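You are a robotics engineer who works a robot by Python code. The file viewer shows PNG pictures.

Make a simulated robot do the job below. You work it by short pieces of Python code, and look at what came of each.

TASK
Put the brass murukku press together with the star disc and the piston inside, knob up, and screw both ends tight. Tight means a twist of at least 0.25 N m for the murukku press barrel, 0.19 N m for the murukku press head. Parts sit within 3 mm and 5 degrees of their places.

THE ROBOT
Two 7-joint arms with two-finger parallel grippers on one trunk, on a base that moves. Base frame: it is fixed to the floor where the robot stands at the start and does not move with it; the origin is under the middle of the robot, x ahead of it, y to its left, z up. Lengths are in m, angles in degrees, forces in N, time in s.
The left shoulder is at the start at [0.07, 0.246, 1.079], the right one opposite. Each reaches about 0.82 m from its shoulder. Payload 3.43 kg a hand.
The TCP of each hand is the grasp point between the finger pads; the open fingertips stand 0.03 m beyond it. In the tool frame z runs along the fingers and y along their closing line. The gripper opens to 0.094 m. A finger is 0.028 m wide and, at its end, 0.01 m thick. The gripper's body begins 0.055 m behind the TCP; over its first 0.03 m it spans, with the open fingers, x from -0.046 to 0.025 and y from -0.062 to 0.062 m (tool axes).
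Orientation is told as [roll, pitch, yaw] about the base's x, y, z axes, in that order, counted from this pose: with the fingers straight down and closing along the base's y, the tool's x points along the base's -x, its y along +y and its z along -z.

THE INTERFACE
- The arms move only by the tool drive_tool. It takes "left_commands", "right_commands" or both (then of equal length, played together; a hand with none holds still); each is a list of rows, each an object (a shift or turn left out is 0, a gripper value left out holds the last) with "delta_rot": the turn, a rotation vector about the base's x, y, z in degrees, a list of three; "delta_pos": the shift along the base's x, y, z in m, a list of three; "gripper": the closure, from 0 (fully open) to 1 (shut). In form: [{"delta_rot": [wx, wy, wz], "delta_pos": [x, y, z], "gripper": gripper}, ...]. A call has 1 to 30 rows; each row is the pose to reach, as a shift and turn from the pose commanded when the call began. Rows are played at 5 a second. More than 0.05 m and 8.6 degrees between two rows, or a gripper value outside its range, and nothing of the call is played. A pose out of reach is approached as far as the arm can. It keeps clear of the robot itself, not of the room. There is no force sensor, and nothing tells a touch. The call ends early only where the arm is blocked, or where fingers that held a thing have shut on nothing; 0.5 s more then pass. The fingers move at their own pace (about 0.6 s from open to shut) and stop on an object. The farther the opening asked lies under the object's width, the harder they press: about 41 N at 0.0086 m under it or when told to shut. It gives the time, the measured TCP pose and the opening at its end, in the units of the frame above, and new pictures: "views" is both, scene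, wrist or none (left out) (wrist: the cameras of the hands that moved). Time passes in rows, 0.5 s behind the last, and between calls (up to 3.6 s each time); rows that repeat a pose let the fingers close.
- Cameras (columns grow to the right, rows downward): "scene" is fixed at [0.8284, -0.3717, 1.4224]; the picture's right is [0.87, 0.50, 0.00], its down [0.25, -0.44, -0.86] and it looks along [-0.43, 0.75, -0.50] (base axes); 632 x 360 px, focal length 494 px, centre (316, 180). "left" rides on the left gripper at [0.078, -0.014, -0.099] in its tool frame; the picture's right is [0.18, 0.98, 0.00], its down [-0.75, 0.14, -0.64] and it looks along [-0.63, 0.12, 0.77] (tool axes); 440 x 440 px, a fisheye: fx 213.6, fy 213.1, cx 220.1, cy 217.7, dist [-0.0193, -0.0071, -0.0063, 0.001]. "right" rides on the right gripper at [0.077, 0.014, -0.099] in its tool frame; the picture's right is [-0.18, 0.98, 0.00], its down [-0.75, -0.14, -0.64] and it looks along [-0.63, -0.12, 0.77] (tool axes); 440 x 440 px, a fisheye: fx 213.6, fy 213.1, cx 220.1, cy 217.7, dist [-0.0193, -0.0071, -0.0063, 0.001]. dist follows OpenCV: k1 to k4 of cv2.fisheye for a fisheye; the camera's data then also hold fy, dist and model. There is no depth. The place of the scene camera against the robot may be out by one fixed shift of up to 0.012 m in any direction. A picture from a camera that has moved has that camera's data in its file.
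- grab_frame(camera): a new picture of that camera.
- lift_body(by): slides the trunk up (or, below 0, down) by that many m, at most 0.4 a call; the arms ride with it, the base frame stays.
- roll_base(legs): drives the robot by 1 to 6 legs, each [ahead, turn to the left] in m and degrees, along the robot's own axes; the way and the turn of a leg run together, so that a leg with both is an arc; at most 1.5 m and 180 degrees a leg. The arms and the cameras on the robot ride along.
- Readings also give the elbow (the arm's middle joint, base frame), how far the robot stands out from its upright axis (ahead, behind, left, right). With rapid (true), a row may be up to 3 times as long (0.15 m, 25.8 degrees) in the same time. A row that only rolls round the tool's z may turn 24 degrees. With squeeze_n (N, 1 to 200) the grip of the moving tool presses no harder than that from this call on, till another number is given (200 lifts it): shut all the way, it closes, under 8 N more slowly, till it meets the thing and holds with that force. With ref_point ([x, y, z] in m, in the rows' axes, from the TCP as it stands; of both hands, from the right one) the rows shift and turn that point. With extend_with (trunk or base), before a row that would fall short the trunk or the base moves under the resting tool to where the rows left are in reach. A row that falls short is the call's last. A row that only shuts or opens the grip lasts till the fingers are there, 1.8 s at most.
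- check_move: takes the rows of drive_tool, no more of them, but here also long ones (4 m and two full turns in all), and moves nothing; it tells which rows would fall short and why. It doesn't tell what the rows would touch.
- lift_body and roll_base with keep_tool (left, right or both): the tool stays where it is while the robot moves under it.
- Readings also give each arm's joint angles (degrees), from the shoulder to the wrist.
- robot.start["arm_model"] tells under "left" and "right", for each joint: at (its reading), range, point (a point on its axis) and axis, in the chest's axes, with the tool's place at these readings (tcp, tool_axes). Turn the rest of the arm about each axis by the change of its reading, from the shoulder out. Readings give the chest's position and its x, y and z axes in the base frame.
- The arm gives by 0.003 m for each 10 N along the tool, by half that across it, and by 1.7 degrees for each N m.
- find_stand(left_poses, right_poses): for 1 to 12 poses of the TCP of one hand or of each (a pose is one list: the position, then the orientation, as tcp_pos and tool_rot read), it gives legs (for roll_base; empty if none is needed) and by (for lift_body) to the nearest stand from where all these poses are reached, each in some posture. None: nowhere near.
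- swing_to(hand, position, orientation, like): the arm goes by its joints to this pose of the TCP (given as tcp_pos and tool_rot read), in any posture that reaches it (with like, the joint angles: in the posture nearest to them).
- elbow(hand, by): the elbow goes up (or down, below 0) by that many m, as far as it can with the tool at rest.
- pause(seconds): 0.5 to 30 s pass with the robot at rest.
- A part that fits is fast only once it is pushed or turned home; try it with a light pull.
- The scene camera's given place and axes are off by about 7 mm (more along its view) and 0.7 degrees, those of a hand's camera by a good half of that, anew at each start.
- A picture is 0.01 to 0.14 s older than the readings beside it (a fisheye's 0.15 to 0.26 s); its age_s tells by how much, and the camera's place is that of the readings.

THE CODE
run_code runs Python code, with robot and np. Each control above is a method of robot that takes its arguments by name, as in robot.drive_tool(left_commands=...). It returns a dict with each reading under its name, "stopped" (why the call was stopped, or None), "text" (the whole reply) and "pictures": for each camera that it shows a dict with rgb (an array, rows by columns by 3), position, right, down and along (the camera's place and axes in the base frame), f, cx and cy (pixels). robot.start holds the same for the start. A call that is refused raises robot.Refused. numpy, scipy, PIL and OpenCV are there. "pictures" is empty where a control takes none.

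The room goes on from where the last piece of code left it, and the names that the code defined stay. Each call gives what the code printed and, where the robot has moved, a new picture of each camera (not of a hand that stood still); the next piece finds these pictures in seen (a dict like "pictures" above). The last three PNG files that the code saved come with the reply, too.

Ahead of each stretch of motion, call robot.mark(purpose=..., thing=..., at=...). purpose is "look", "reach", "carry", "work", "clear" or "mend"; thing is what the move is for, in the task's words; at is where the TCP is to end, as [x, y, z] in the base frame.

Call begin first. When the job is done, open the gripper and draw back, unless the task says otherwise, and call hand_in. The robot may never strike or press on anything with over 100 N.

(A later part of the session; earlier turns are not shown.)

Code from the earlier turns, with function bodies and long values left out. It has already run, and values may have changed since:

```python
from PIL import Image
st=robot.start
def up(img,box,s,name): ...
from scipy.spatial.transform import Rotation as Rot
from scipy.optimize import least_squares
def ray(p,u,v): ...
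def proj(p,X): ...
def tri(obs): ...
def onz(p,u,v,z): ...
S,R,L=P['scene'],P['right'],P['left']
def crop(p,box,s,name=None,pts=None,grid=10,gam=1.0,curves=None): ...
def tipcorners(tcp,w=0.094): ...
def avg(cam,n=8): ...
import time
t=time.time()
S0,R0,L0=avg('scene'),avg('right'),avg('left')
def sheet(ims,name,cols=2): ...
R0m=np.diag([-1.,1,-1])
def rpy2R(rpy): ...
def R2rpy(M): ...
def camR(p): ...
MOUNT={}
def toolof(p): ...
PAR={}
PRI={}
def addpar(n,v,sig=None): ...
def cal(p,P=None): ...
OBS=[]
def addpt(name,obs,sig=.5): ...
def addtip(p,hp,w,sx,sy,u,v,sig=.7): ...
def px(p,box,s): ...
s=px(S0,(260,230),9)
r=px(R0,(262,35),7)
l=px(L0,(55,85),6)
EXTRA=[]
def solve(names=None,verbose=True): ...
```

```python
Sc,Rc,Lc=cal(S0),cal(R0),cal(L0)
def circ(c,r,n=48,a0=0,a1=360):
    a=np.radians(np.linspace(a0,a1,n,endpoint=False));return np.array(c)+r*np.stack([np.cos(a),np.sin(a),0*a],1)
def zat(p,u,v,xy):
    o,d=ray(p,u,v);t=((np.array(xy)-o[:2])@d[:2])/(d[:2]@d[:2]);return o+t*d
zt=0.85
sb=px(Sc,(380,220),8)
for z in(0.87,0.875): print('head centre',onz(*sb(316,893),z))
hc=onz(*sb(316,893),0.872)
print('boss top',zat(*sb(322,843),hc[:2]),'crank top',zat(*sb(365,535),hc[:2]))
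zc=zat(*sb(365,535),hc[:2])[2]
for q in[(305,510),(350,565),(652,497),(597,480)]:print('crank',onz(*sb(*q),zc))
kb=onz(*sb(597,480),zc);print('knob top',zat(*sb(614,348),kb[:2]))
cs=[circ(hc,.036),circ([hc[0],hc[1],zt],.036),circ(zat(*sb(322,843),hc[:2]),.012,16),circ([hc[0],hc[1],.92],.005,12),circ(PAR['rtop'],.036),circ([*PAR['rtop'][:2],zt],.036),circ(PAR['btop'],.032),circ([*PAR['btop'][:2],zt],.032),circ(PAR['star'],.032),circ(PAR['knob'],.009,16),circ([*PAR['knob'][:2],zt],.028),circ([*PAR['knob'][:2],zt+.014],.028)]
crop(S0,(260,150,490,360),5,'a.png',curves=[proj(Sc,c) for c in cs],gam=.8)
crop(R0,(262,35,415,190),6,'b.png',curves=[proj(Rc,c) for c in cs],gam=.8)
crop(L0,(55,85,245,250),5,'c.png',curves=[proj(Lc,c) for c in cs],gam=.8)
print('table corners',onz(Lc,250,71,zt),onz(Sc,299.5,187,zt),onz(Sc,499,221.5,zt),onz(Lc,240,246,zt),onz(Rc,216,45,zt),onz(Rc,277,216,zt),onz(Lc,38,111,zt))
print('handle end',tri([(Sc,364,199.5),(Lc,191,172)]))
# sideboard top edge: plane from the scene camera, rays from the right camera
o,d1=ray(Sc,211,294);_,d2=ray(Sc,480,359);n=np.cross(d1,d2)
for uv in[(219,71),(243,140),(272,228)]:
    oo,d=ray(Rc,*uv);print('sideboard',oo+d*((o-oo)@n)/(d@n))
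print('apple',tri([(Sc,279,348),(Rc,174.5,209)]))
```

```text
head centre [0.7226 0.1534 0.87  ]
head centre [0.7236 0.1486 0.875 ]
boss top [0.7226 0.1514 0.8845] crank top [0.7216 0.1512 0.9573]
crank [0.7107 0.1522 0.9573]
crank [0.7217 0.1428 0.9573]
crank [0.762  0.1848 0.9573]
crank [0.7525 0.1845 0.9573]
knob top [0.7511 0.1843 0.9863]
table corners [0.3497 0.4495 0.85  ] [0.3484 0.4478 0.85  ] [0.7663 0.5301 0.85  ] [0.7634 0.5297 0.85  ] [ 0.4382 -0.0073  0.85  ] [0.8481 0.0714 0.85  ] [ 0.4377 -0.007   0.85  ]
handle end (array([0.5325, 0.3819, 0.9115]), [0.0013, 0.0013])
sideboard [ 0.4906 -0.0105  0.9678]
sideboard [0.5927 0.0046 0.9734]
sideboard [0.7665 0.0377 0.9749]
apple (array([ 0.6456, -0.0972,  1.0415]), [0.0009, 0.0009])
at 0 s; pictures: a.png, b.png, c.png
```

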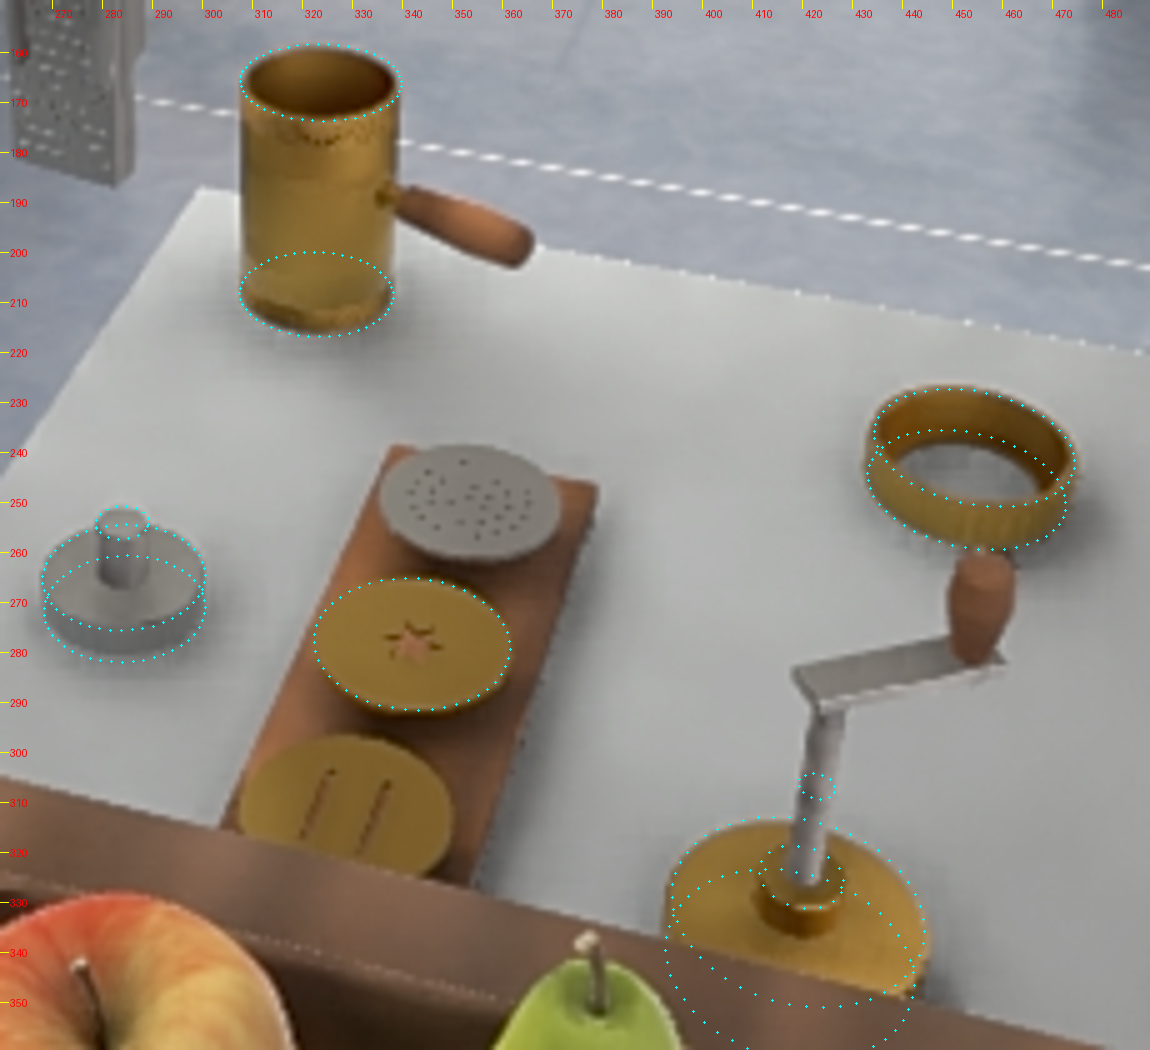

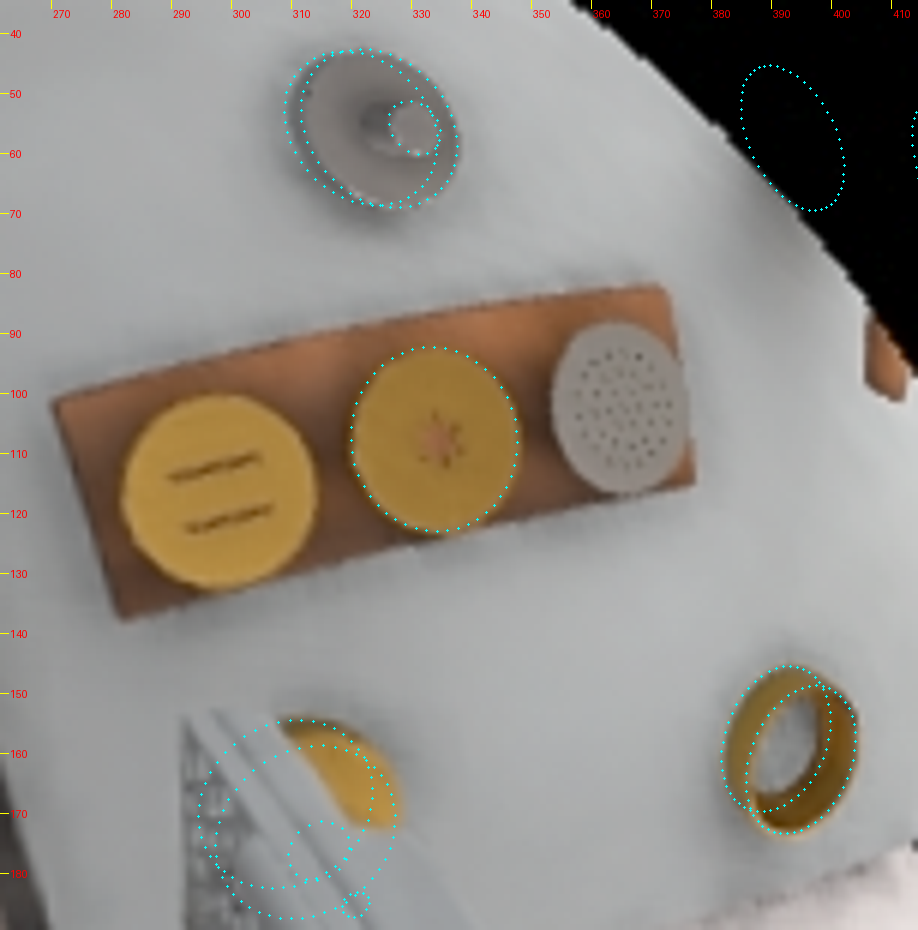

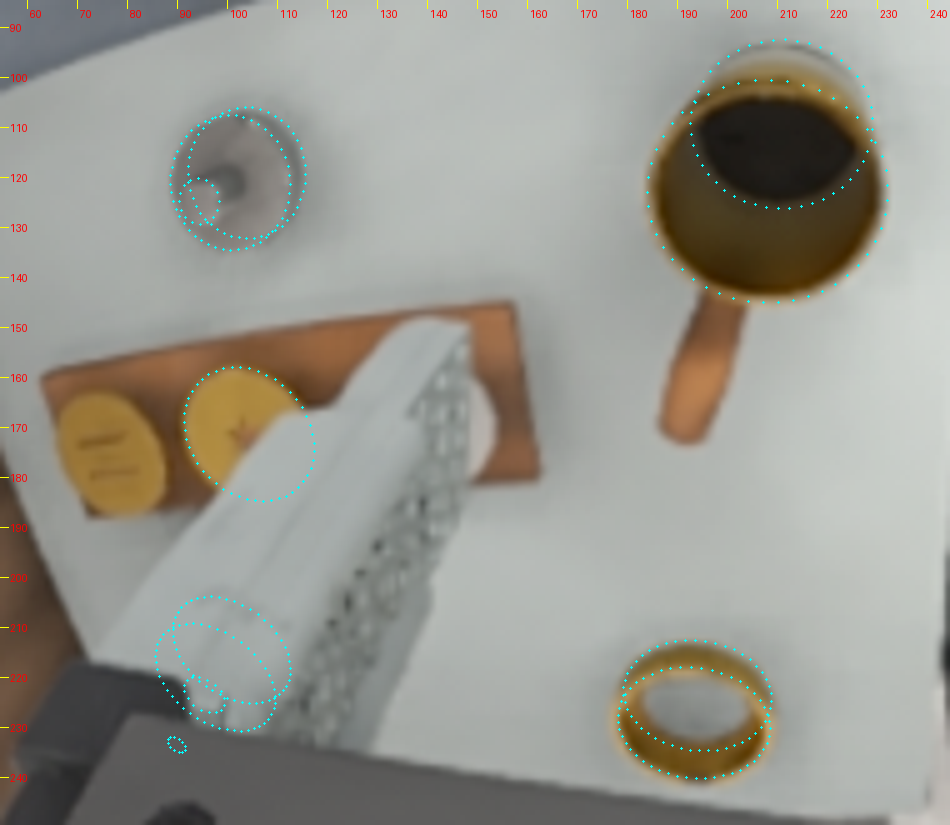

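```python
AM=st['arm_model']
def fk(h,q,chest=np.array([0.001,0,1.0794])):
    m=AM[h];Rr=np.eye(3);t=np.zeros(3);pts=[]
    for i in range(7):
        p=np.array(m['point'][i]);a=np.array(m['axis'][i]);a=a/np.linalg.norm(a)
        pts.append(Rr@p+t+chest)
        Ri=Rot.from_rotvec(a*np.radians(q[i]-m['at'][i])).as_matrix()
        t=t+Rr@(p-Ri@p);Rr=Rr@Ri
    return Rr@np.array(m['tcp'])+t+chest,Rr@np.array(m['tool_axes']).T,np.array(pts)
def ik(h,pos,M,q0,chest,w=1e-4):
    lo,hi=np.array(AM[h]['range']).T
    def f(q):
        p,Rr,_=fk(h,q,chest);return np.concatenate([(p-pos)*10,Rot.from_matrix(Rr@M.T).as_rotvec(),w*(q-q0)])
    o=least_squares(f,np.clip(q0,lo+1,hi-1),bounds=(lo,hi));return o.x,np.linalg.norm(o.fun[:6])
def side(head,pitch=0):
    a,b=np.radians([head,pitch]);z=np.array([np.cos(a)*np.cos(b),np.sin(a)*np.cos(b),-np.sin(b)]);y=np.array([np.sin(a),-np.cos(a),0]);return np.stack([np.cross(y,z),y,z],1)
down=lambda yaw:rpy2R([0,0,yaw])
U=np.array([np.cos(np.radians(11)),np.sin(np.radians(11)),0]);V=np.array([-U[1],U[0],0]);Z=np.array([0,0,1.])
W=0.475*U+0.2*V
ch=np.array([0.061,0,1.0794])
Mr=side(26);pr=W+Z*0.87-Mr[:,2]*0.021
print(W,pr,R2rpy(Mr))
rng=np.random.default_rng(0);lo,hi=np.array(AM['right']['range']).T
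for k in range(25):
    q,e=ik('right',pr,Mr,rng.uniform(lo,hi),ch)
    if e<.01: print(q.round(0),fk('right',q,ch)[2][3].round(3))
print(robot.find_stand(left_poses=[[.707,.401,.885,0,0,11],[.7226,.151,.907,0,0,100],[*W[:2],.885,0,0,110],[*W[:2],1.02,0,0,110],[.7226,.151,1.0,0,0,100]],right_poses=[[*pr,*R2rpy(Mr)]])['text'])
```

```text
solution.py:74: UserWarning: Gimbal lock detected. Setting third angle to zero since it is not possible to uniquely determine all angles.
[0.4281 0.287  0.    ] [0.4092 0.2778 0.87  ] [154.  90.   0.]
[  8. -18. 102.  85. -93.  64.  55.] [ 0.174 -0.131  0.816]
[ 25. -16.  92.  85. 142. -80. -79.] [ 0.245 -0.139  0.834]
[ 29. -16.  89.  85. -81.  84.  56.] [ 0.261 -0.139  0.842]
[ 43. -17.  80.  85. 164. -95. -63.] [ 0.309 -0.134  0.879]
[-10. -23. 113.  85.  99. -46. -98.] [ 0.1   -0.108  0.825]
[ 43. -17.  80.  85. 164. -95. -63.] [ 0.309 -0.134  0.879]
[-10. -23. 113.  85.  99. -46. -98.] [ 0.1   -0.108  0.825]
[-10. -23. 113.  85.  99. -46. -98.] [ 0.1   -0.108  0.825]
[ 32. -16.  87.  85. 151. -87. -73.] [ 0.273 -0.139  0.849]
[ -10.  -23.  113.   85. -104.   46.   58.] [ 0.1   -0.108  0.825]
[ 64. -23.  67.  85. -59. 109.  68.] [ 0.356 -0.108  0.957]
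legs: [[0.0, 76.0], [0.3092, 0.0], [0.0, -106.0]]
by: 0.0
at 0 s; pictures: scene
```

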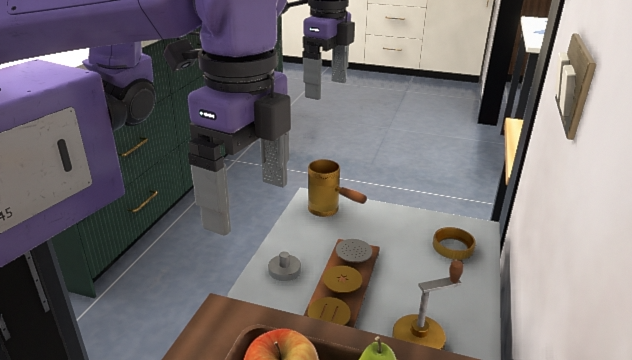

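```python
import warnings;warnings.filterwarnings('ignore')
CMD={'left':[toolof(L0)[0],down(0)],'right':[toolof(R0)[0],down(0)]}
print(CMD['left'][0],CMD['right'][0])
def row(h,p,M,g=None):
    r={'delta_pos':[float(x) for x in np.array(p)-CMD[h][0]],'delta_rot':[float(x) for x in Rot.from_matrix(M@CMD[h][1].T).as_rotvec(degrees=True)]}
    if g is not None:r['gripper']=float(g)
    return r
def chk(h,poses,sh=np.zeros(3)):
    o=robot.check_move(**{h+'_commands':[row(h,np.array(p)-sh,M) for p,M in poses]});return o
sh=np.array([.06,0,0])
for nm,ps in dict(ring=[([.707,.401,1.0],down(11)),([.707,.401,.885],down(11))],
   head=[([.7226,.151,1.1],down(90)),([.7226,.151,.907],down(160))],
   work=[(W+Z*1.1,down(90)),(W+Z*.885,down(115)),(W+Z*1.02,down(160)),(W+Z*1.02,down(0)),(W+Z*1.02,down(-160))]).items():
    o=chk('left',ps,sh);print(nm,o['text'])
print(o.keys())
for hd in(26,35,45):
  for s_ in (0,.06):
    Mr=side(hd);pr=W+Z*0.87-Mr[:,2]*0.021
    print(hd,s_,chk('right',[([.45,0.05,1.1],side(hd+60,70)),([.42,0.2,1.0],side(hd+20,35)),(pr,Mr)],np.array([s_,0,0]))['text'])
    print(robot.find_stand(right_poses=[[*(pr-[s_,0,0]),*R2rpy(Mr)]])['text'])
```

```text
[0.4287 0.4108 1.1347] [ 0.5611 -0.0197  1.1652]
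ring every row is in reach
head left hand would fall short: row 1, 2 (row 1: the arm is stretched; short by 0.011 m and 3.0 degrees; another posture of the arm reaches the last pose; with extend_with the robot looks for a place from which the rows are in reach)
work left hand would fall short: row 1, 2, 3, 4, 5 (row 1: the arm would meet the robot's body; short by 0.095 m and 60.0 degrees; another posture of the arm reaches the last pose; with extend_with the robot looks for a place from which the rows are in reach)
dict_keys(['stopped', 'text', 'left hand would fall short', 'pictures'])
26 0 right hand would fall short: row 3 (row 3: the arm would meet the robot's body; short by 0.142 m and 46.0 degrees; another posture of the arm reaches the last pose; with extend_with the robot looks for a place from which the rows are in reach)
legs: []
by: -0.1
26 0.06 right hand would fall short: row 2, 3 (row 2: joint 1, 7 at its end (1 is at the shoulder); short by 0.058 m and 18.0 degrees; the last pose is in reach with the trunk moved by -0.1 m; with extend_with the robot looks for a place from which the rows are in reach)
legs: []
by: -0.1
35 0 right hand would fall short: row 3 (row 3: the arm would meet the robot's body; short by 0.025 m and 6.0 degrees; another posture of the arm reaches the last pose; with extend_with the robot looks for a place from which the rows are in reach)
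legs: []
by: 0.0
35 0.06 right hand would fall short: row 3 (row 3: the arm would meet the robot's body; short by 0.122 m and 38.0 degrees; another posture of the arm reaches the last pose; with extend_with the robot looks for a place from which the rows are in reach)
legs: []
by: 0.0
45 0 every row is in reach
legs: []
by: 0.0
45 0.06 right hand would fall short: row 3 (row 3: the arm would meet the robot's body; short by 0.021 m and 5.0 degrees; another posture of the arm reaches the last pose; with extend_with the robot looks for a place from which the rows are in reach)
legs: []
by: 0.0
at 0 s; pictures: scene
```

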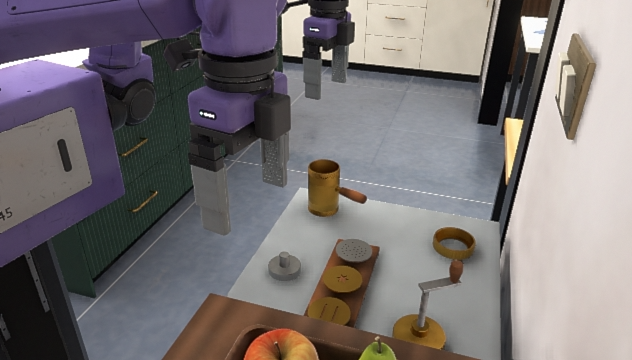

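```python
import re
def short(o):
    t=o['text']
    return 'ok' if t.startswith('every') else re.sub(r'; with extend.*','',t.split('short:')[1])
t=time.time()
for h,pp in(('left',[(.43,.41),(.43,.29),(.47,.29),(.5,.33),(.55,.35),(.37,.35),(.43,.15),(.43,0.0)]),('right',[(.45,0.1),(.42,0.0),(.4,-.1),(.5,.1)])):
  for p in pp:
    for dz in (0,.12):
      print(h,p,dz,short(chk(h,[([*p,1.1-dz],down(0)),([*p,1.05-dz],down(80)),([*p,1.02-dz],down(150)),([*p,1.02-dz],down(0)),([*p,1.02-dz],down(-150))])))
print(time.time()-t)
```

```text
left (0.43, 0.41) 0 ok
left (0.43, 0.41) 0.12 ok
left (0.43, 0.29) 0  row 1, 2, 3, 4, 5 (row 1: the arm would meet the robot's body; short by 0.051 m and 0.0 degrees; another posture of the arm reaches the last pose
left (0.43, 0.29) 0.12 ok
left (0.47, 0.29) 0 ok
left (0.47, 0.29) 0.12 ok
left (0.5, 0.33) 0 ok
left (0.5, 0.33) 0.12 ok
left (0.55, 0.35) 0 ok
left (0.55, 0.35) 0.12 ok
left (0.37, 0.35) 0  row 1, 2, 3, 4, 5 (row 1: the arm would meet the robot's body; short by 0.046 m and 0.0 degrees; another posture of the arm reaches the last pose
left (0.37, 0.35) 0.12 ok
left (0.43, 0.15) 0  row 1, 2, 3, 4, 5 (row 1: the arm would meet the robot's body; short by 0.195 m and 0.0 degrees; another posture of the arm reaches the last pose
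left (0.43, 0.15) 0.12  row 1, 2, 3, 4, 5 (row 1: the arm would meet the robot's body; short by 0.213 m and 0.0 degrees; another posture of the arm reaches the last pose
left (0.43, 0.0) 0  row 1, 2, 3, 4, 5 (row 1: the arm would meet the robot's body; short by 0.344 m and 0.0 degrees; another posture of the arm reaches the last pose
left (0.43, 0.0) 0.12  row 1, 2, 3, 4, 5 (row 1: the arm would meet the robot's body; short by 0.361 m and 0.0 degrees; another posture of the arm reaches the last pose
right (0.45, 0.1) 0  row 5 (row 5: the arm would meet the robot's body; short by 0.0 m and 54.0 degrees; another posture of the arm reaches the last pose
right (0.45, 0.1) 0.12  row 5 (row 5: the arm would meet the robot's body; short by 0.0 m and 53.0 degrees; another posture of the arm reaches the last pose
right (0.42, 0.0) 0  row 5 (row 5: joint 1, 7 at its end (1 is at the shoulder); short by 0.001 m and 24.0 degrees; another posture of the arm reaches the last pose
right (0.42, 0.0) 0.12  row 5 (row 5: the arm would meet the robot's body; short by 0.0 m and 28.0 degrees; another posture of the arm reaches the last pose
right (0.4, -0.1) 0  row 5 (row 5: joint 1, 7 at its end (1 is at the shoulder); short by 0.001 m and 30.0 degrees; another posture of the arm reaches the last pose
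right (0.4, -0.1) 0.12 ok
right (0.5, 0.1) 0  row 5 (row 5: the arm would meet the robot's body; short by 0.0 m and 55.0 degrees; another posture of the arm reaches the last pose
right (0.5, 0.1) 0.12  row 5 (row 5: the arm would meet the robot's body; short by 0.001 m and 50.0 degrees; another posture of the arm reaches the last pose
32.198578119277954
at 0 s; pictures: scene
```

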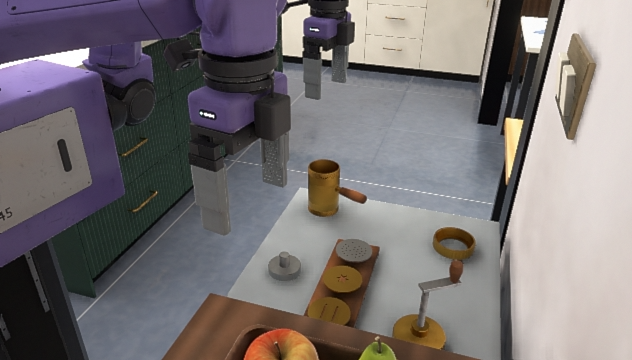

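```python
print('cabinet foot',onz(Sc,95,297,0),onz(Sc,185,182,0))
print('door foot',onz(Sc,480,124,0),onz(Sc,495,125,0),onz(Lc,282,151,0),onz(Lc,327,155,0),onz(Lc,249,146,0))
sheet([crop(R0,(140,0,280,50),7,gam=.7),crop(L0,(85,0,225,60),7,gam=.7)],'a.png',1)
def emu(bx,by,hd,dz=0):
    Rb=Rot.from_euler('z',hd,degrees=True).as_matrix()
    return lambda ps:[(Rb.T@(np.array(p)-[bx,by,dz]),Rb.T@M) for p,M in ps]
W=0.65*U+0.322*V;print(W)
for B in[(.07,.28,5,0),(.07,.28,5,.06)]:
    E=emu(*B)
    Mr=side(-72);pr=W+Z*0.87-Mr[:,2]*0.021
    print(B,'left',short(chk('left',E([([.69,.41,1.0],down(11)),([.707,.401,.885],down(11)),([.69,.41,.92],down(11)),(W+Z*.92,down(40)),(W+Z*.885,down(40)),(W+Z*.96,down(50)),(pr+Z*.1-Mr[:,2]*.04,side(-72,60)),(pr+Z*.03-Mr[:,2]*.05,side(-72,10)),(pr,Mr)]))))
    print('right',short(chk('right',E([([.576,.197,1.0],down(101)),([.576,.197,.9],down(101)),([.576,.197,.97],down(101)),(W+Z*1.0,down(20)),(W+Z*.9,down(20)),(W+Z*1.03,down(60)),([.434,.398,1.03],down(150)),([.434,.398,.96],down(150)),(W+Z*1.0,down(170)),(W+Z*.97,down(30)),(W+Z*.97,down(-80)),(W+Z*1.03,down(-80)),([.47,.19,1.0],down(0)),([.47,.19,.9],down(0)),([.47,.19,1.03],down(0)),(W+Z*1.03,down(0)),([.7226,.151,1.05],down(100)),([.7226,.151,1.05],down(200)),([.7226,.151,.907],down(200)),([.7226,.151,1.03],down(200)),(W+Z*1.03,down(200)),(W+Z*1.0,down(60)),(W+Z*1.0,down(-80))]))))
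```

```text
cabinet foot [-0.6536  0.5157  0.    ] [-0.9618  1.3956  0.    ]
door foot [ 0.3039  3.0598 -0.    ] [0.4012 3.0956 0.    ] [0.7683 0.8752 0.    ] [ 0.7073  1.1979 -0.    ] [0.7847 0.6609 0.    ]
[0.5766 0.4401 0.    ]
(0.07, 0.28, 5, 0) left ok
right  row 18, 19, 20, 21, 22, 23 (row 18: joint 7 at its end (1 is at the shoulder); short by 0.001 m and 19.0 degrees; another posture of the arm reaches the last pose
(0.07, 0.28, 5, 0.06) left ok
right  row 18, 19, 20, 21, 22, 23 (row 18: the arm would meet the robot's body; short by 0.0 m and 13.0 degrees; another posture of the arm reaches the last pose
at 0 s; pictures: scene, a.png
```

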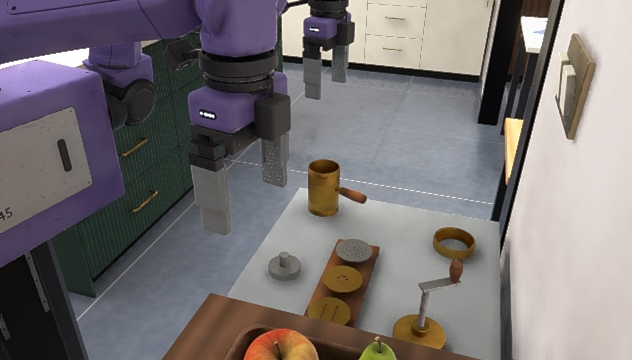

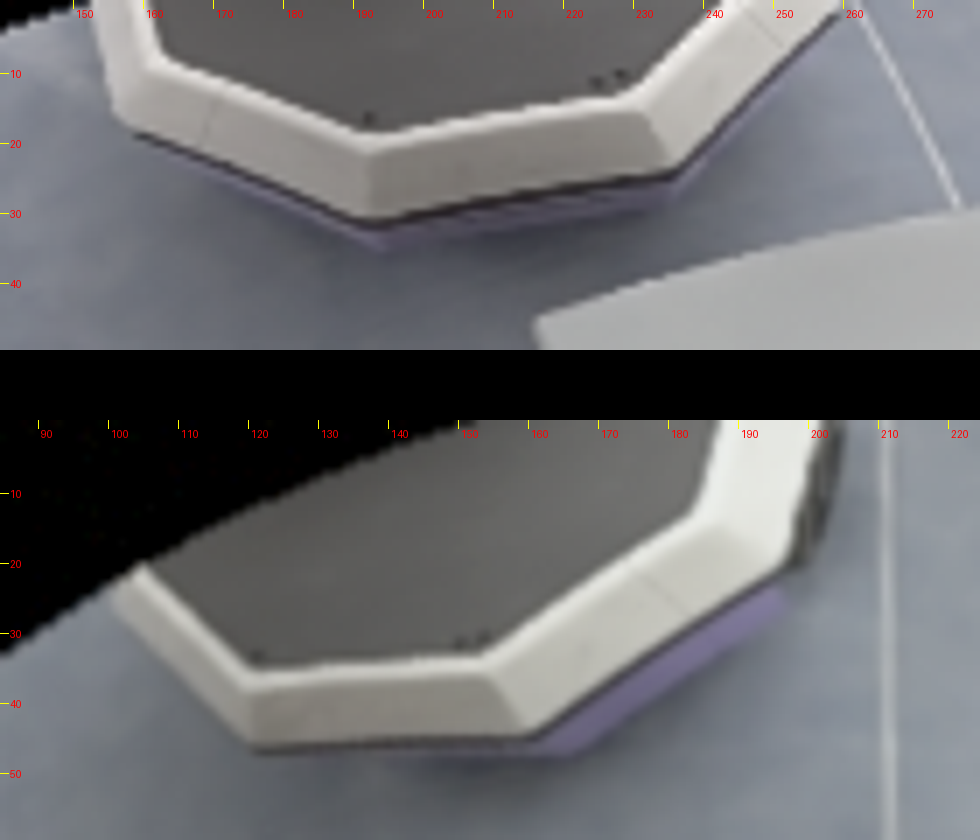

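```python
c1,c2=tri([(Rc,192.5,31),(Lc,120.5,46.5)]),tri([(Rc,235,24),(Lc,160.5,45)]);print(c1,c2)
assert max(c1[0][0],c2[0][0])<0.28
robot.mark(purpose='reach',thing='murukku press parts on the table',at=[0.63,0.31,1.165])
o=robot.roll_base(legs=[[0,77],[0.287,0],[0,-72]])
print(o['text'])
```

```text
(array([ 0.2566, -0.0966,  0.2008]), [0.0006, 0.0006]) (array([0.2533, 0.1013, 0.1766]), [0.0021, 0.0021])
t: 8.8
left_tcp_pos: [0.4245, 0.7343, 1.1352]
left_tool_rot: [0.0, 0.0, 7.4]
left_width: 0.0939
left_joint angles: [169.7, -6.2, -32.6, 95.6, 39.5, -94.7, -5.1]
left_elbow: [0.1711, 0.5186, 1.3583]
right_tcp_pos: [0.6133, 0.3235, 1.1627]
right_tool_rot: [0.0, 0.0, 7.4]
right_width: 0.094
right_joint angles: [140.1, -12.1, 29.0, 41.3, 31.9, -121.6, 70.1]
right_elbow: [0.3439, 0.1364, 1.2779]
trunk travel left (down, up): [-0.659, 0.181]
robot x, y, heading: [0.0568, 0.2704, 7.6]
stands out: [0.616, 0.272, 0.473, 0.311]
chest position: [0.054, 0.2722, 1.0792]
chest axes: [[0.9916, 0.1294, -0.0002], [-0.1294, 0.9916, 0.0001], [0.0002, -0.0001, 1.0]]
at 9 s; pictures: scene, right, left
```

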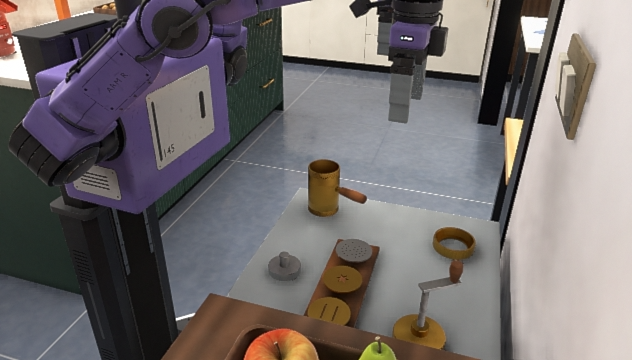

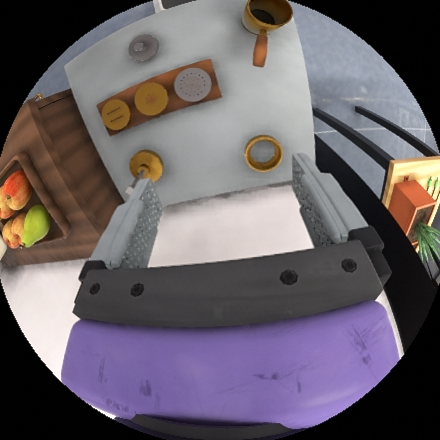

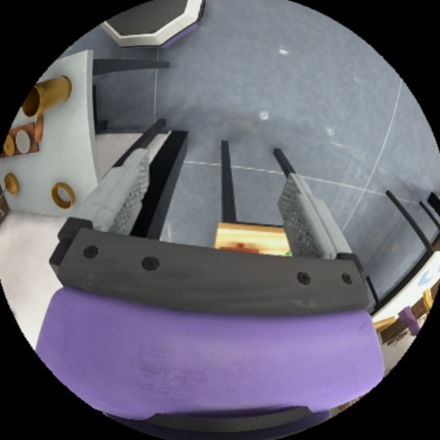

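```python
last=o
S1,R1,L1=avg('scene',4),avg('right',6),avg('left',6)
from scipy.ndimage import map_coordinates,gaussian_filter
def edges(p,c,r,a0=0,a1=360,n=40,win=2.0,mode='rgb',thr=4,axes=None,sign=0):
    q=cal(p);a=np.radians(np.linspace(a0,a1,n,endpoint=(a1-a0)<360))
    ax=np.eye(3) if axes is None else axes
    P3=lambda a:np.array(c)+r*(np.outer(np.cos(a),ax[:,0])+np.outer(np.sin(a),ax[:,1]))
    uv=proj(q,P3(a));tg=proj(q,P3(a+.01))-proj(q,P3(a-.01));tg/=np.linalg.norm(tg,axis=1)[:,None];nm=np.stack([tg[:,1],-tg[:,0]],1)
    cc=proj(q,c)[0];nm*=np.sign(((uv-cc)*nm).sum(1))[:,None]
    img=p.get('flt',p['rgb'].astype(np.float32))
    if mode=='y':img=((img[...,0]-img[...,2])/(img.sum(2)+30)*300)[...,None]
    if mode=='b':img=img[...,2:]
    if mode=='g':img=img.mean(2)[...,None]
    s=np.arange(-win-.5,win+.51,.1);out=[]
    for x,m,t in zip(uv,nm,tg):
        if not(3<x[0]<img.shape[1]-4 and 3<x[1]<img.shape[0]-4):continue
        pr=0
        for k in(-.7,0,.7):
            xy=x+k*t+np.outer(s,m);pr=pr+np.stack([map_coordinates(img[...,j],[xy[:,1],xy[:,0]],order=1) for j in range(img.shape[2])],1)/3
        d=pr[10:]-pr[:-10];g=np.linalg.norm(d,axis=1) if sign==0 else sign*d.sum(1);ss=s[5:-5];i=g.argmax()
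        if g[i]<thr or i<2 or i>len(g)-3:continue
        w=np.clip(g-.6*g[i],0,None)*(abs(ss-ss[i])<1.2);out.append(x+m*(w@ss)/w.sum())
    return np.array(out).reshape(-1,2)
AA=np.radians(np.arange(0,360,4.));CS=np.stack([np.cos(AA),np.sin(AA),0*AA],1)
def cdist(q,c,r,E,axes=None):
    C=CS if axes is None else CS@axes.T
    uv=proj(q,np.array(c)+r*C);d=E[:,None]-uv[None];i=(d**2).sum(2).argmin(1)
    a=AA[i].copy();ax=np.eye(3) if axes is None else axes
    P3=lambda a:np.array(c)+r*(np.outer(np.cos(a),ax[:,0])+np.outer(np.sin(a),ax[:,1]))
    for _ in range(2):
        x=proj(q,P3(a));t=(proj(q,P3(a+1e-3))-x)/1e-3;a=a+np.clip(((E-x)*t).sum(1)/(t*t).sum(1),-.07,.07)
    t/=np.linalg.norm(t,axis=1)[:,None];return (E-x)[:,0]*t[:,1]-(E-x)[:,1]*t[:,0]
def cal(p,P=None):
    P=P or PAR;c=P[p['cam']];M=camR(p);q=dict(p);pos=np.array(p['position'])+M@c[:3];M2=M@Rot.from_rotvec(c[3:6]).as_matrix()
    if 'pn' in p:
        e=P[p['pn']];pos=pos+e[:3];M2=Rot.from_rotvec(e[3:]).as_matrix()@M2
    if p.get('old') :
        e=P['drift'];D=Rot.from_rotvec([0,0,e[2]]).as_matrix();pos=D@pos+[e[0],e[1],0];M2=D@M2
    q['position']=pos;q['right'],q['down'],q['along']=M2.T;q['f']=p['f']*(1+c[6])
    if 'fy' in p:q['fy']=p['fy']*(1+c[6])
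    return q
def reg(p,name):
    p['pn']='pn_'+name;p['name']=name;addpar(p['pn'],np.zeros(6),[.0004]*3+[.0008]*3)
addpar('drift',np.zeros(3),[.003,.003,.005]);R0['old']=L0['old']=True
for p,n in((R0,'R0'),(L0,'L0'),(R1,'R1'),(L1,'L1')):reg(p,n)
addpar('zt',[.851]);addpar('ring',[.7073,.4011]);addpar('ringd',[.036,.02,.0325,.0275]);addpar('bar',[.4342,.3977]);addpar('bard',[.0315,.1,.029]);addpar('discr',[.032])
addpar('head',[.723,.1515]);addpar('headd',[.036,.021]);addpar('pisd',[.0275,.013,.0085])
G={'ringtop':lambda P:([*P['ring'],P['zt'][0]+P['ringd'][1]],P['ringd'][0]),
   'ringbot':lambda P:([*P['ring'],P['zt'][0]],P['ringd'][0]),
   'bartop':lambda P:([*P['bar'],P['zt'][0]+P['bard'][1]],P['bard'][0]),
   'barbot':lambda P:([*P['bar'],P['zt'][0]],P['bard'][0]),
   'star':lambda P:(P['star'],P['discr'][0]),'slot':lambda P:(P['slot'],P['discr'][0]),'sieve':lambda P:(P['sieve'],P['discr'][0]),
   'headtop':lambda P:([*P['head'],P['zt'][0]+P['headd'][1]],P['headd'][0]),
   'headbot':lambda P:([*P['head'],P['zt'][0]],P['headd'][0])}
def azim(p,c):
    d=np.array(p['position'])-np.array(c);return np.degrees(np.arctan2(d[1],d[0]))
def addc(p,g,arc='all',half=75,keep=None,sig=.5,**k):
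    c,r=G[g](PAR);az=azim(p,c)
    a0,a1=(0,360) if arc=='all' else (az-half,az+half) if arc=='near' else (az+180-half,az+180+half) if arc=='far' else arc
    k.setdefault('n',max(6,int((a1-a0)/12)))
    E=edges(p,c,r,a0,a1,**k)
    if keep is not None:E=E[[bool(keep(*e)) for e in E]] if len(E) else E
    EXTRA[:]=[e for e in EXTRA if not(e['p'] is p and e['g']==g and e.get('arc')==arc)]
    if len(E):EXTRA.append(dict(p=p,g=g,arc=arc,E=E,fn=lambda P,cc:cdist(cc(p),*G[g](P),E)/sig))
def show(p,box,s,name=None,gs=None,gam=.8,grid=10):
    es=[e for e in EXTRA if e['p'] is p]
    return crop(p,box,s,name,pts=np.concatenate([e['E'] for e in es]) if es else None,curves=[proj(cal(p),circ(*G[g](PAR))) for g in (gs if gs is not None else {e['g'] for e in es if e['g'] in G})],gam=gam,grid=grid)
show(R1,(90,0,300,190),5,'a.png',gs=G);show(L1,(0,60,100,220),6,'b.png',gs=G)
t,Tr=toolof(R1)
crop(S1,(375,70,440,130),14,'c.png',proj(cal(S1),[t+Tr@[sx*PAR['tip'][0],sy*(.047+PAR['tip'][1]+k),PAR['tip'][2]] for sx in(-1,1) for sy in(-1,1) for k in(0,.01)]),grid=5)
print(toolof(R1)[0],toolof(L1)[0])
```

```text
[0.6128 0.323  1.1647] [0.4258 0.7336 1.1341]
at 9 s; pictures: a.png, b.png, c.png
```

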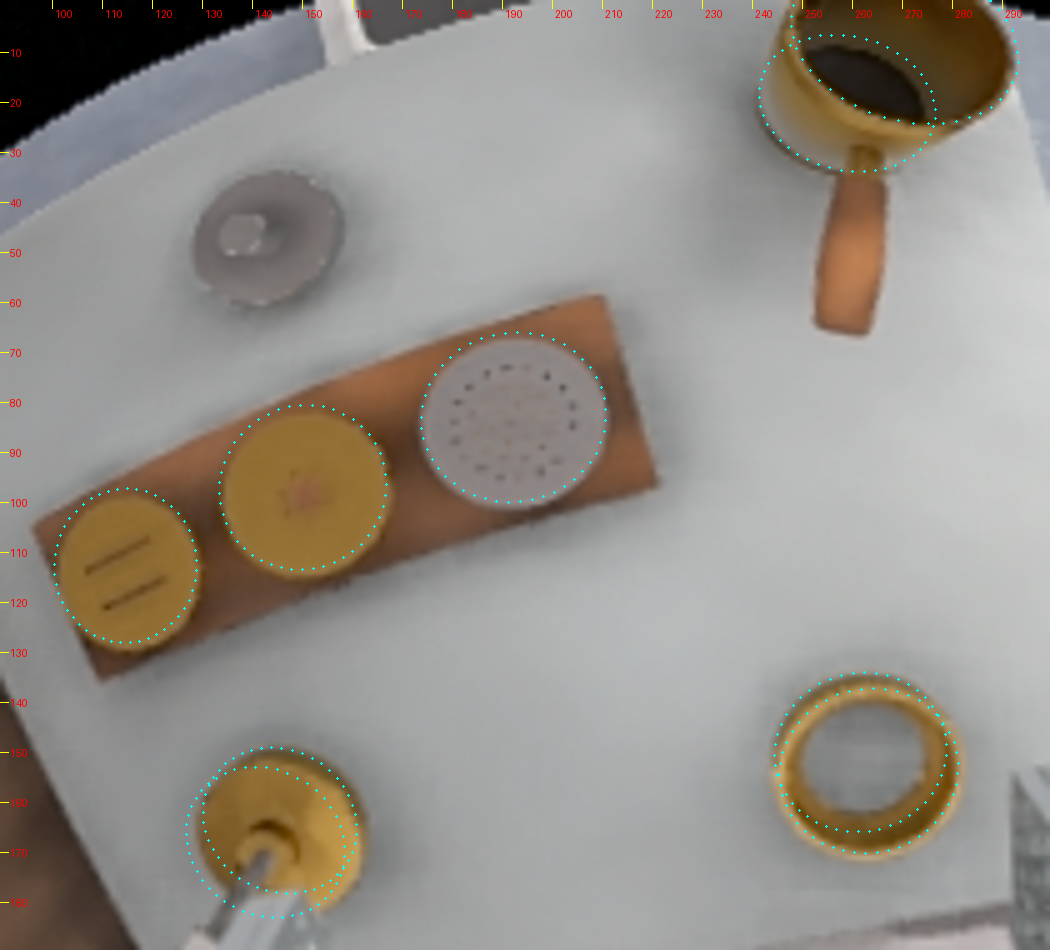

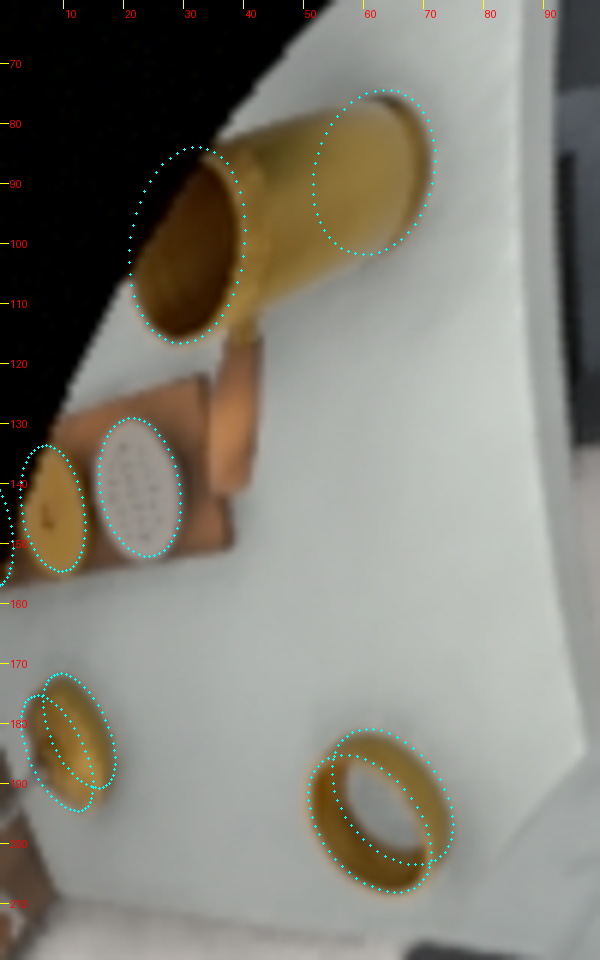

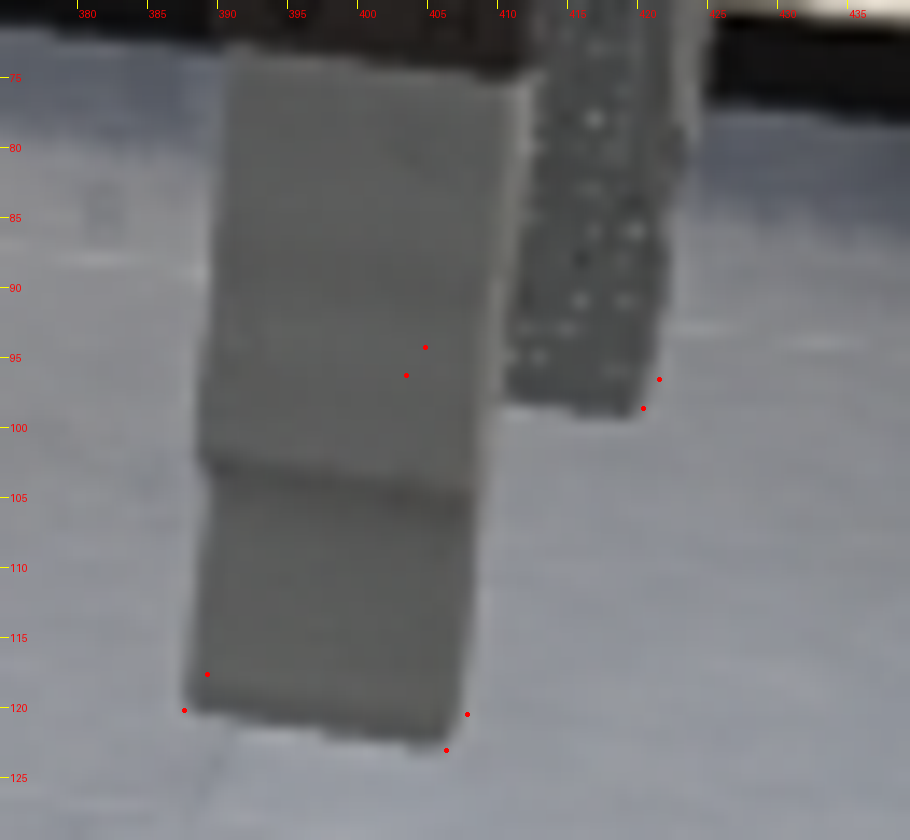

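```python
PRI['drift']=(np.zeros(3),np.array([.001,.001,.001]))
r=px(R1,(90,0),5);l=px(L1,(0,60),6)
addpt('rk1',[r(604,293),l(207,374)]);addpt('rk2',[r(661,487),l(234,547)]);addpt('rk3',[r(31,527)]);addpt('rk4',[r(101,684)]);addpt('knob',[r(241,234)])
addtip(S1,R1,.094,-1,1,420.2,99.4)
PAR['head']=np.array([.723,.155]);PAR['headd'][1]=.018
solve(verbose=False)
def alledges():
    for g in('star','slot'):
        addc(R0,g);addc(R1,g)
    addc(R0,'sieve','near',100);addc(R1,'sieve');addc(L1,'sieve');addc(S0,'star','far',95);addc(S0,'slot','far',80);addc(L0,'slot','near',110)
    for p in(S0,R0,R1,L0,L1):
        addc(p,'ringtop','far',mode='b');addc(p,'ringbot','near',65,mode='b')
    addc(S0,'bartop','far',mode='b');addc(L0,'bartop','far',100,mode='b',keep=lambda u,v:not(193<u<205 and v>138));addc(S0,'barbot','near',mode='b');addc(L1,'barbot','near',60,mode='b')
    addc(R1,'bartop',(40,110),mode='b')
    addc(S0,'headtop','far',80,mode='b');addc(R1,'headbot','near',60,mode='b',win=2.5);addc(R1,'headtop',(215,270),mode='b',win=2.5);addc(R1,'headtop',(10,45),mode='b',win=2.5);addc(L1,'headbot','near',70,mode='b');addc(R0,'headtop',(100,150),mode='b')
alledges();solve(verbose=False);alledges();solve()
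show(R1,(90,0,300,190),5,'a.png');show(S0,(260,150,490,360),5,'b.png')
```

```text
rms 0.47
rms 1.17
rms 1.15
scene [ 2.7 -0.1 -4.9 -1.7 25.5 -7.9  5.8] +- [1.8 2.4 6.5 2.4 2.5 3.1 7.6]
left [  3.1   3.1   6.  -11.5  -4.3  -5.   -4.3] +- [0.9 1.5 2.3 3.8 4.2 2.3 3.8]
right [  1.7  -1.3   4.4 -21.7 -14.8  -5.3  -7.1] +- [1.1 1.6 2.1 5.3 2.8 2.2 3.4]
tip [13.9  1.  28.7] +- [0.2 0.4 1.9]
knob [472.1 188.2 888.9] +- [1.1 0.9 2.3]
star [579.8 194.  879.6] +- [1.1 0.9 2.3]
slot [595.8 117.7 878.3] +- [1.1 0.8 2.3]
sieve [565.1 274.9 874. ] +- [1.1 1.  2.3]
rk1 [516.  307.2 860.1] +- [1.2 1.  2.4]
rk2 [593.7 322.4 862.3] +- [1.2 1.1 2.4]
rk3 [564.4  67.6 864.2] +- [1.4 1.1 2.8]
rk4 [641.6  82.8 866.3] +- [1.6 1.2 2.9]
btop [435.8 396.8 951.1] +- [0.9 0.8 2.4]
rtop [709.8 400.  873.6] +- [1.7 2.  2.9]
drift [ 1.4 -0.4 -0.7] +- [0.8 0.8 1. ]
pn_R0 [-0.   0.  -0.3  0.   0.2 -0. ] +- [0.4 0.4 0.5 0.8 0.8 0.8]
pn_L0 [ 0.2 -0.1  0.   0.1 -0.6  0.1] +- [0.4 0.4 0.4 0.8 0.9 0.8]
pn_R1 [ 0.1 -0.   0.3 -0.1 -0.4  0. ] +- [0.4 0.4 0.4 0.8 0.8 0.8]
pn_L1 [-0.2  0.1 -0.  -0.2  0.4 -0. ] +- [0.4 0.4 0.4 0.8 0.8 0.8]
zt [856.2] +- [2.4]
ring [709.5 398.6] +- [1.3 1.2]
ringd [  36.    19.4 -564.2  601.3] +- [0.3 0.8 nan nan]
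bar [452.7 404.5] +- [1.4 0.9]
bard [ 31.7  93.9 379.1] +- [0.7 1.8 nan]
discr [47.5] +- [0.2]
head [719.4 156.1] +- [1.5 1.2]
headd [42.1 17.9] +- [0.5 1.3]
pisd [-3741.    638.1  -790.7] +- [0. 0. 0.]
at 9 s; pictures: a.png, b.png
```

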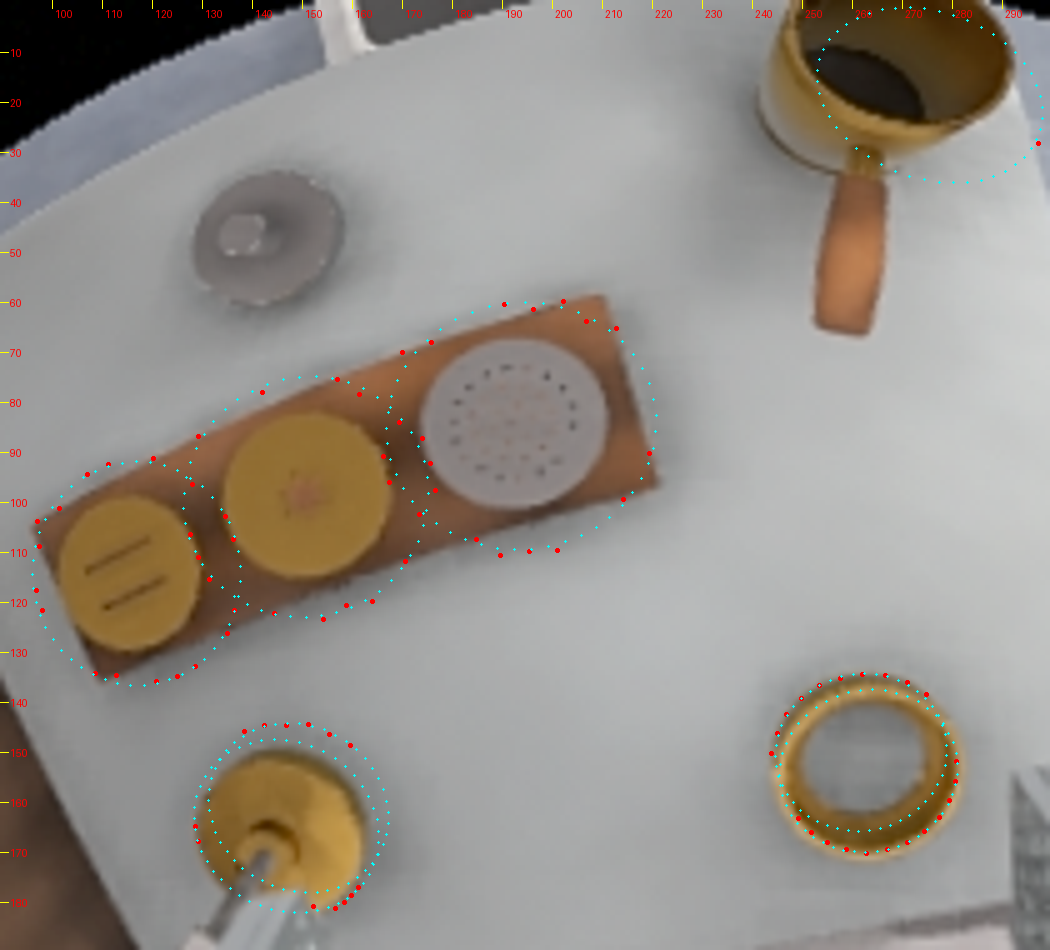

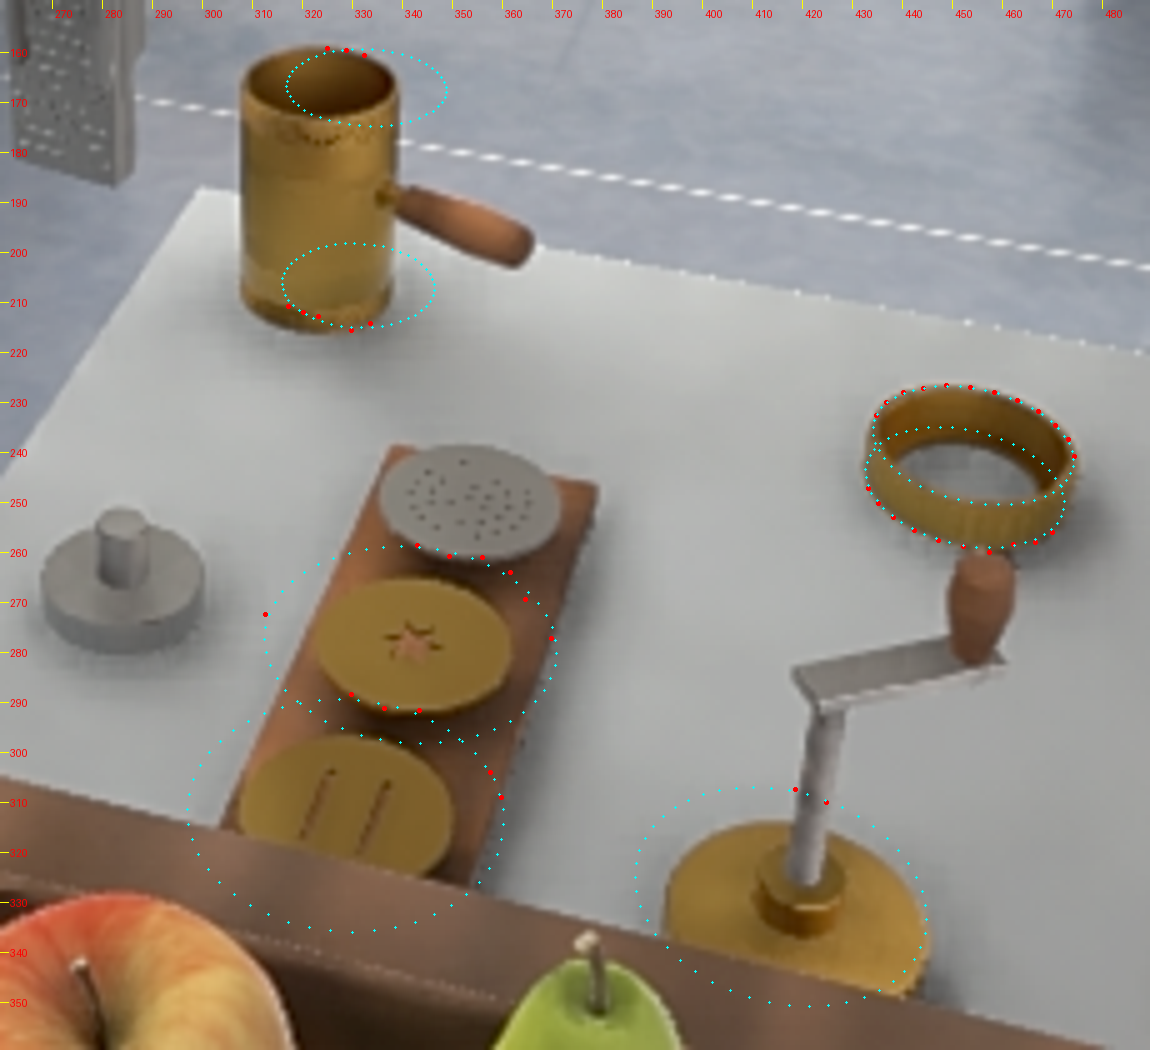

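```python
LEVEL=[lambda P:np.array([P['star'][2]-P['slot'][2],P['star'][2]-P['sieve'][2]]+[P['rk1'][2]-P[k][2] for k in('rk2','rk3','rk4')])/.0002]
def solve(names=None,verbose=True,only=None):
    names=names or list(PAR);sz=[len(PAR[n]) for n in names];ix=np.cumsum([0]+sz);x0=np.concatenate([PAR[n] for n in names])
    use=lambda p:only is None or any(p is q for q in only)
    ob=[o for o in OBS if use(o[0])];ex=[e for e in EXTRA if use(e['p'])]
    def un(x):
        P=dict(PAR)
        for i,n in enumerate(names):P[n]=x[ix[i]:ix[i+1]]
        return P
    def res(dx):
        x=x0+dx*1e-3;P=un(x);C={};out=[]
        def cc(p):
            if id(p) not in C:C[id(p)]=cal(p,P)
            return C[id(p)]
        for p,fn,uv,sg,_ in ob: out.append((proj(cc(p),fn(P))[0]-uv)/sg)
        for e in ex: out.append(e['fn'](P,cc))
        for f in LEVEL: out.append(f(P))
        for n in names:
            if n in PRI: out.append((P[n]-PRI[n][0])/PRI[n][1])
        out.append(dx/100)
        return np.concatenate(out)
    dx=np.zeros(len(x0))
    for it in range(4):
        r0=res(dx);J=np.stack([(res(dx+1e-3*e)-r0)/1e-3 for e in np.eye(len(dx))],1);s=np.zeros(len(dx))
        for k in range(8):
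            w=1/(1+((r0+J@s)/2)**2)**.5;H=(J*w[:,None]).T@J;s=-np.linalg.solve(H,(J*w[:,None]).T@r0)
        dx+=s
        if abs(s).max()<.3:break
    PAR.update(un(x0+dx*1e-3));sd=np.sqrt(np.diag(np.linalg.inv(H)))
    print('rms',np.sqrt(np.mean(res(dx)**2)).round(2))
    if verbose:
        for i,n in enumerate(names):
            if (verbose is True and not n.startswith('pn_')) or (verbose is not True and n in verbose): print(n,(PAR[n]*1000).round(1),'+-',(sd[ix[i]:ix[i+1]]).round(1))
EXTRA.clear()
addpar('zt',[.851]);addpar('ring',[.7073,.4011]);addpar('ringd',[.036,.02,.0325,.0275]);addpar('bar',[.4342,.3977]);addpar('bard',[.0315,.1,.029]);addpar('discr',[.032])
addpar('head',[.722,.155]);addpar('headd',[.036,.018]);addpar('pisd',[.0275,.013,.0085])
solve(verbose=False)
def alledges():
    for g in('star','slot'):
        addc(R0,g);addc(R1,g)
    addc(R0,'sieve','near',100);addc(R1,'sieve');addc(L1,'sieve');addc(S0,'star','far',95);addc(S0,'slot','far',80);addc(L0,'slot','near',110)
    for p in(S0,R0,R1,L0,L1):
        if p is S0: addc(p,'ringtop','far',mode='b')
        addc(p,'ringbot','near',65,mode='b')
    addc(S0,'bartop','far',mode='b');addc(S0,'barbot','near',mode='b');addc(L1,'barbot','near',60,mode='b')
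    addc(L0,'barin',mode='g',sign=1);addc(L1,'barin','near',mode='g',sign=1);addc(S0,'barin','near',mode='g',sign=1)
    addc(S0,'headtop','far',80,mode='b');addc(R1,'headbot','near',60,mode='b',win=2.5);addc(R1,'headtop',(215,270),mode='b',win=2.5);addc(R1,'headtop',(10,45),mode='b',win=2.5);addc(L1,'headbot','near',70,mode='b');addc(R0,'headtop',(100,150),mode='b')
G['barin']=lambda P:([*P['bar'],P['zt'][0]+P['bard'][1]],P['bard'][2])
t=time.time();alledges();solve(verbose=False);alledges();solve();print(time.time()-t)
show(R1,(90,0,300,190),5,'a.png');show(S0,(260,150,490,360),5,'b.png')
```

```text
rms 0.37
rms 0.61
rms 0.63
scene [ 5.1  4.8 -4.6  5.6 21.3  2.9  5.8] +- [1.3 2.  5.5 1.9 1.7 2.1 6.6]
left [1.5 5.5 6.5 2.7 1.7 1.5 0.6] +- [0.8 1.3 1.8 2.6 3.6 1.8 3.2]
right [ 0.7  1.6  6.   1.4 -7.5 -4.   0.6] +- [0.9 1.3 1.8 3.3 2.2 1.7 2.9]
tip [13.8  0.8 29. ] +- [0.2 0.3 1.7]
knob [468.5 190.4 887.9] +- [0.8 0.7 2. ]
star [576.  197.5 875.3] +- [0.7 0.6 1.9]
slot [591.6 119.  875.3] +- [0.7 0.6 1.9]
sieve [560.  275.6 875.2] +- [0.7 0.7 1.9]
rk1 [512.1 309.5 859.1] +- [0.8 0.8 2. ]
rk2 [589.7 325.  859.1] +- [0.9 0.9 2. ]
rk3 [561.2  70.3 859.1] +- [1.  0.9 2. ]
rk4 [638.7  85.7 859.1] +- [1.1 1.  2. ]
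btop [433.3 397.8 952.1] +- [0.8 0.8 2.1]
rtop [706.2 401.8 869.5] +- [1.5 1.8 2.5]
drift [ 0.9 -0.5  0.1] +- [0.6 0.8 0.9]
zt [852.3] +- [2.]
ring [706.3 401. ] +- [0.9 1.1]
ringd [37.  19.  32.5 27.5] +- [  0.4   0.9 100.  100. ]
bar [434.  397.9] +- [0.5 0.5]
bard [ 30.4 100.   29.7] +- [0.4 0.7 0.2]
discr [32.3] +- [0.1]
head [721.4 154.2] +- [1.  0.8]
headd [37.6 13.4] +- [0.3 0.9]
pisd [27.5 13.   8.5] +- [100. 100. 100.]
5.2507734298706055
at 9 s; pictures: a.png, b.png
```

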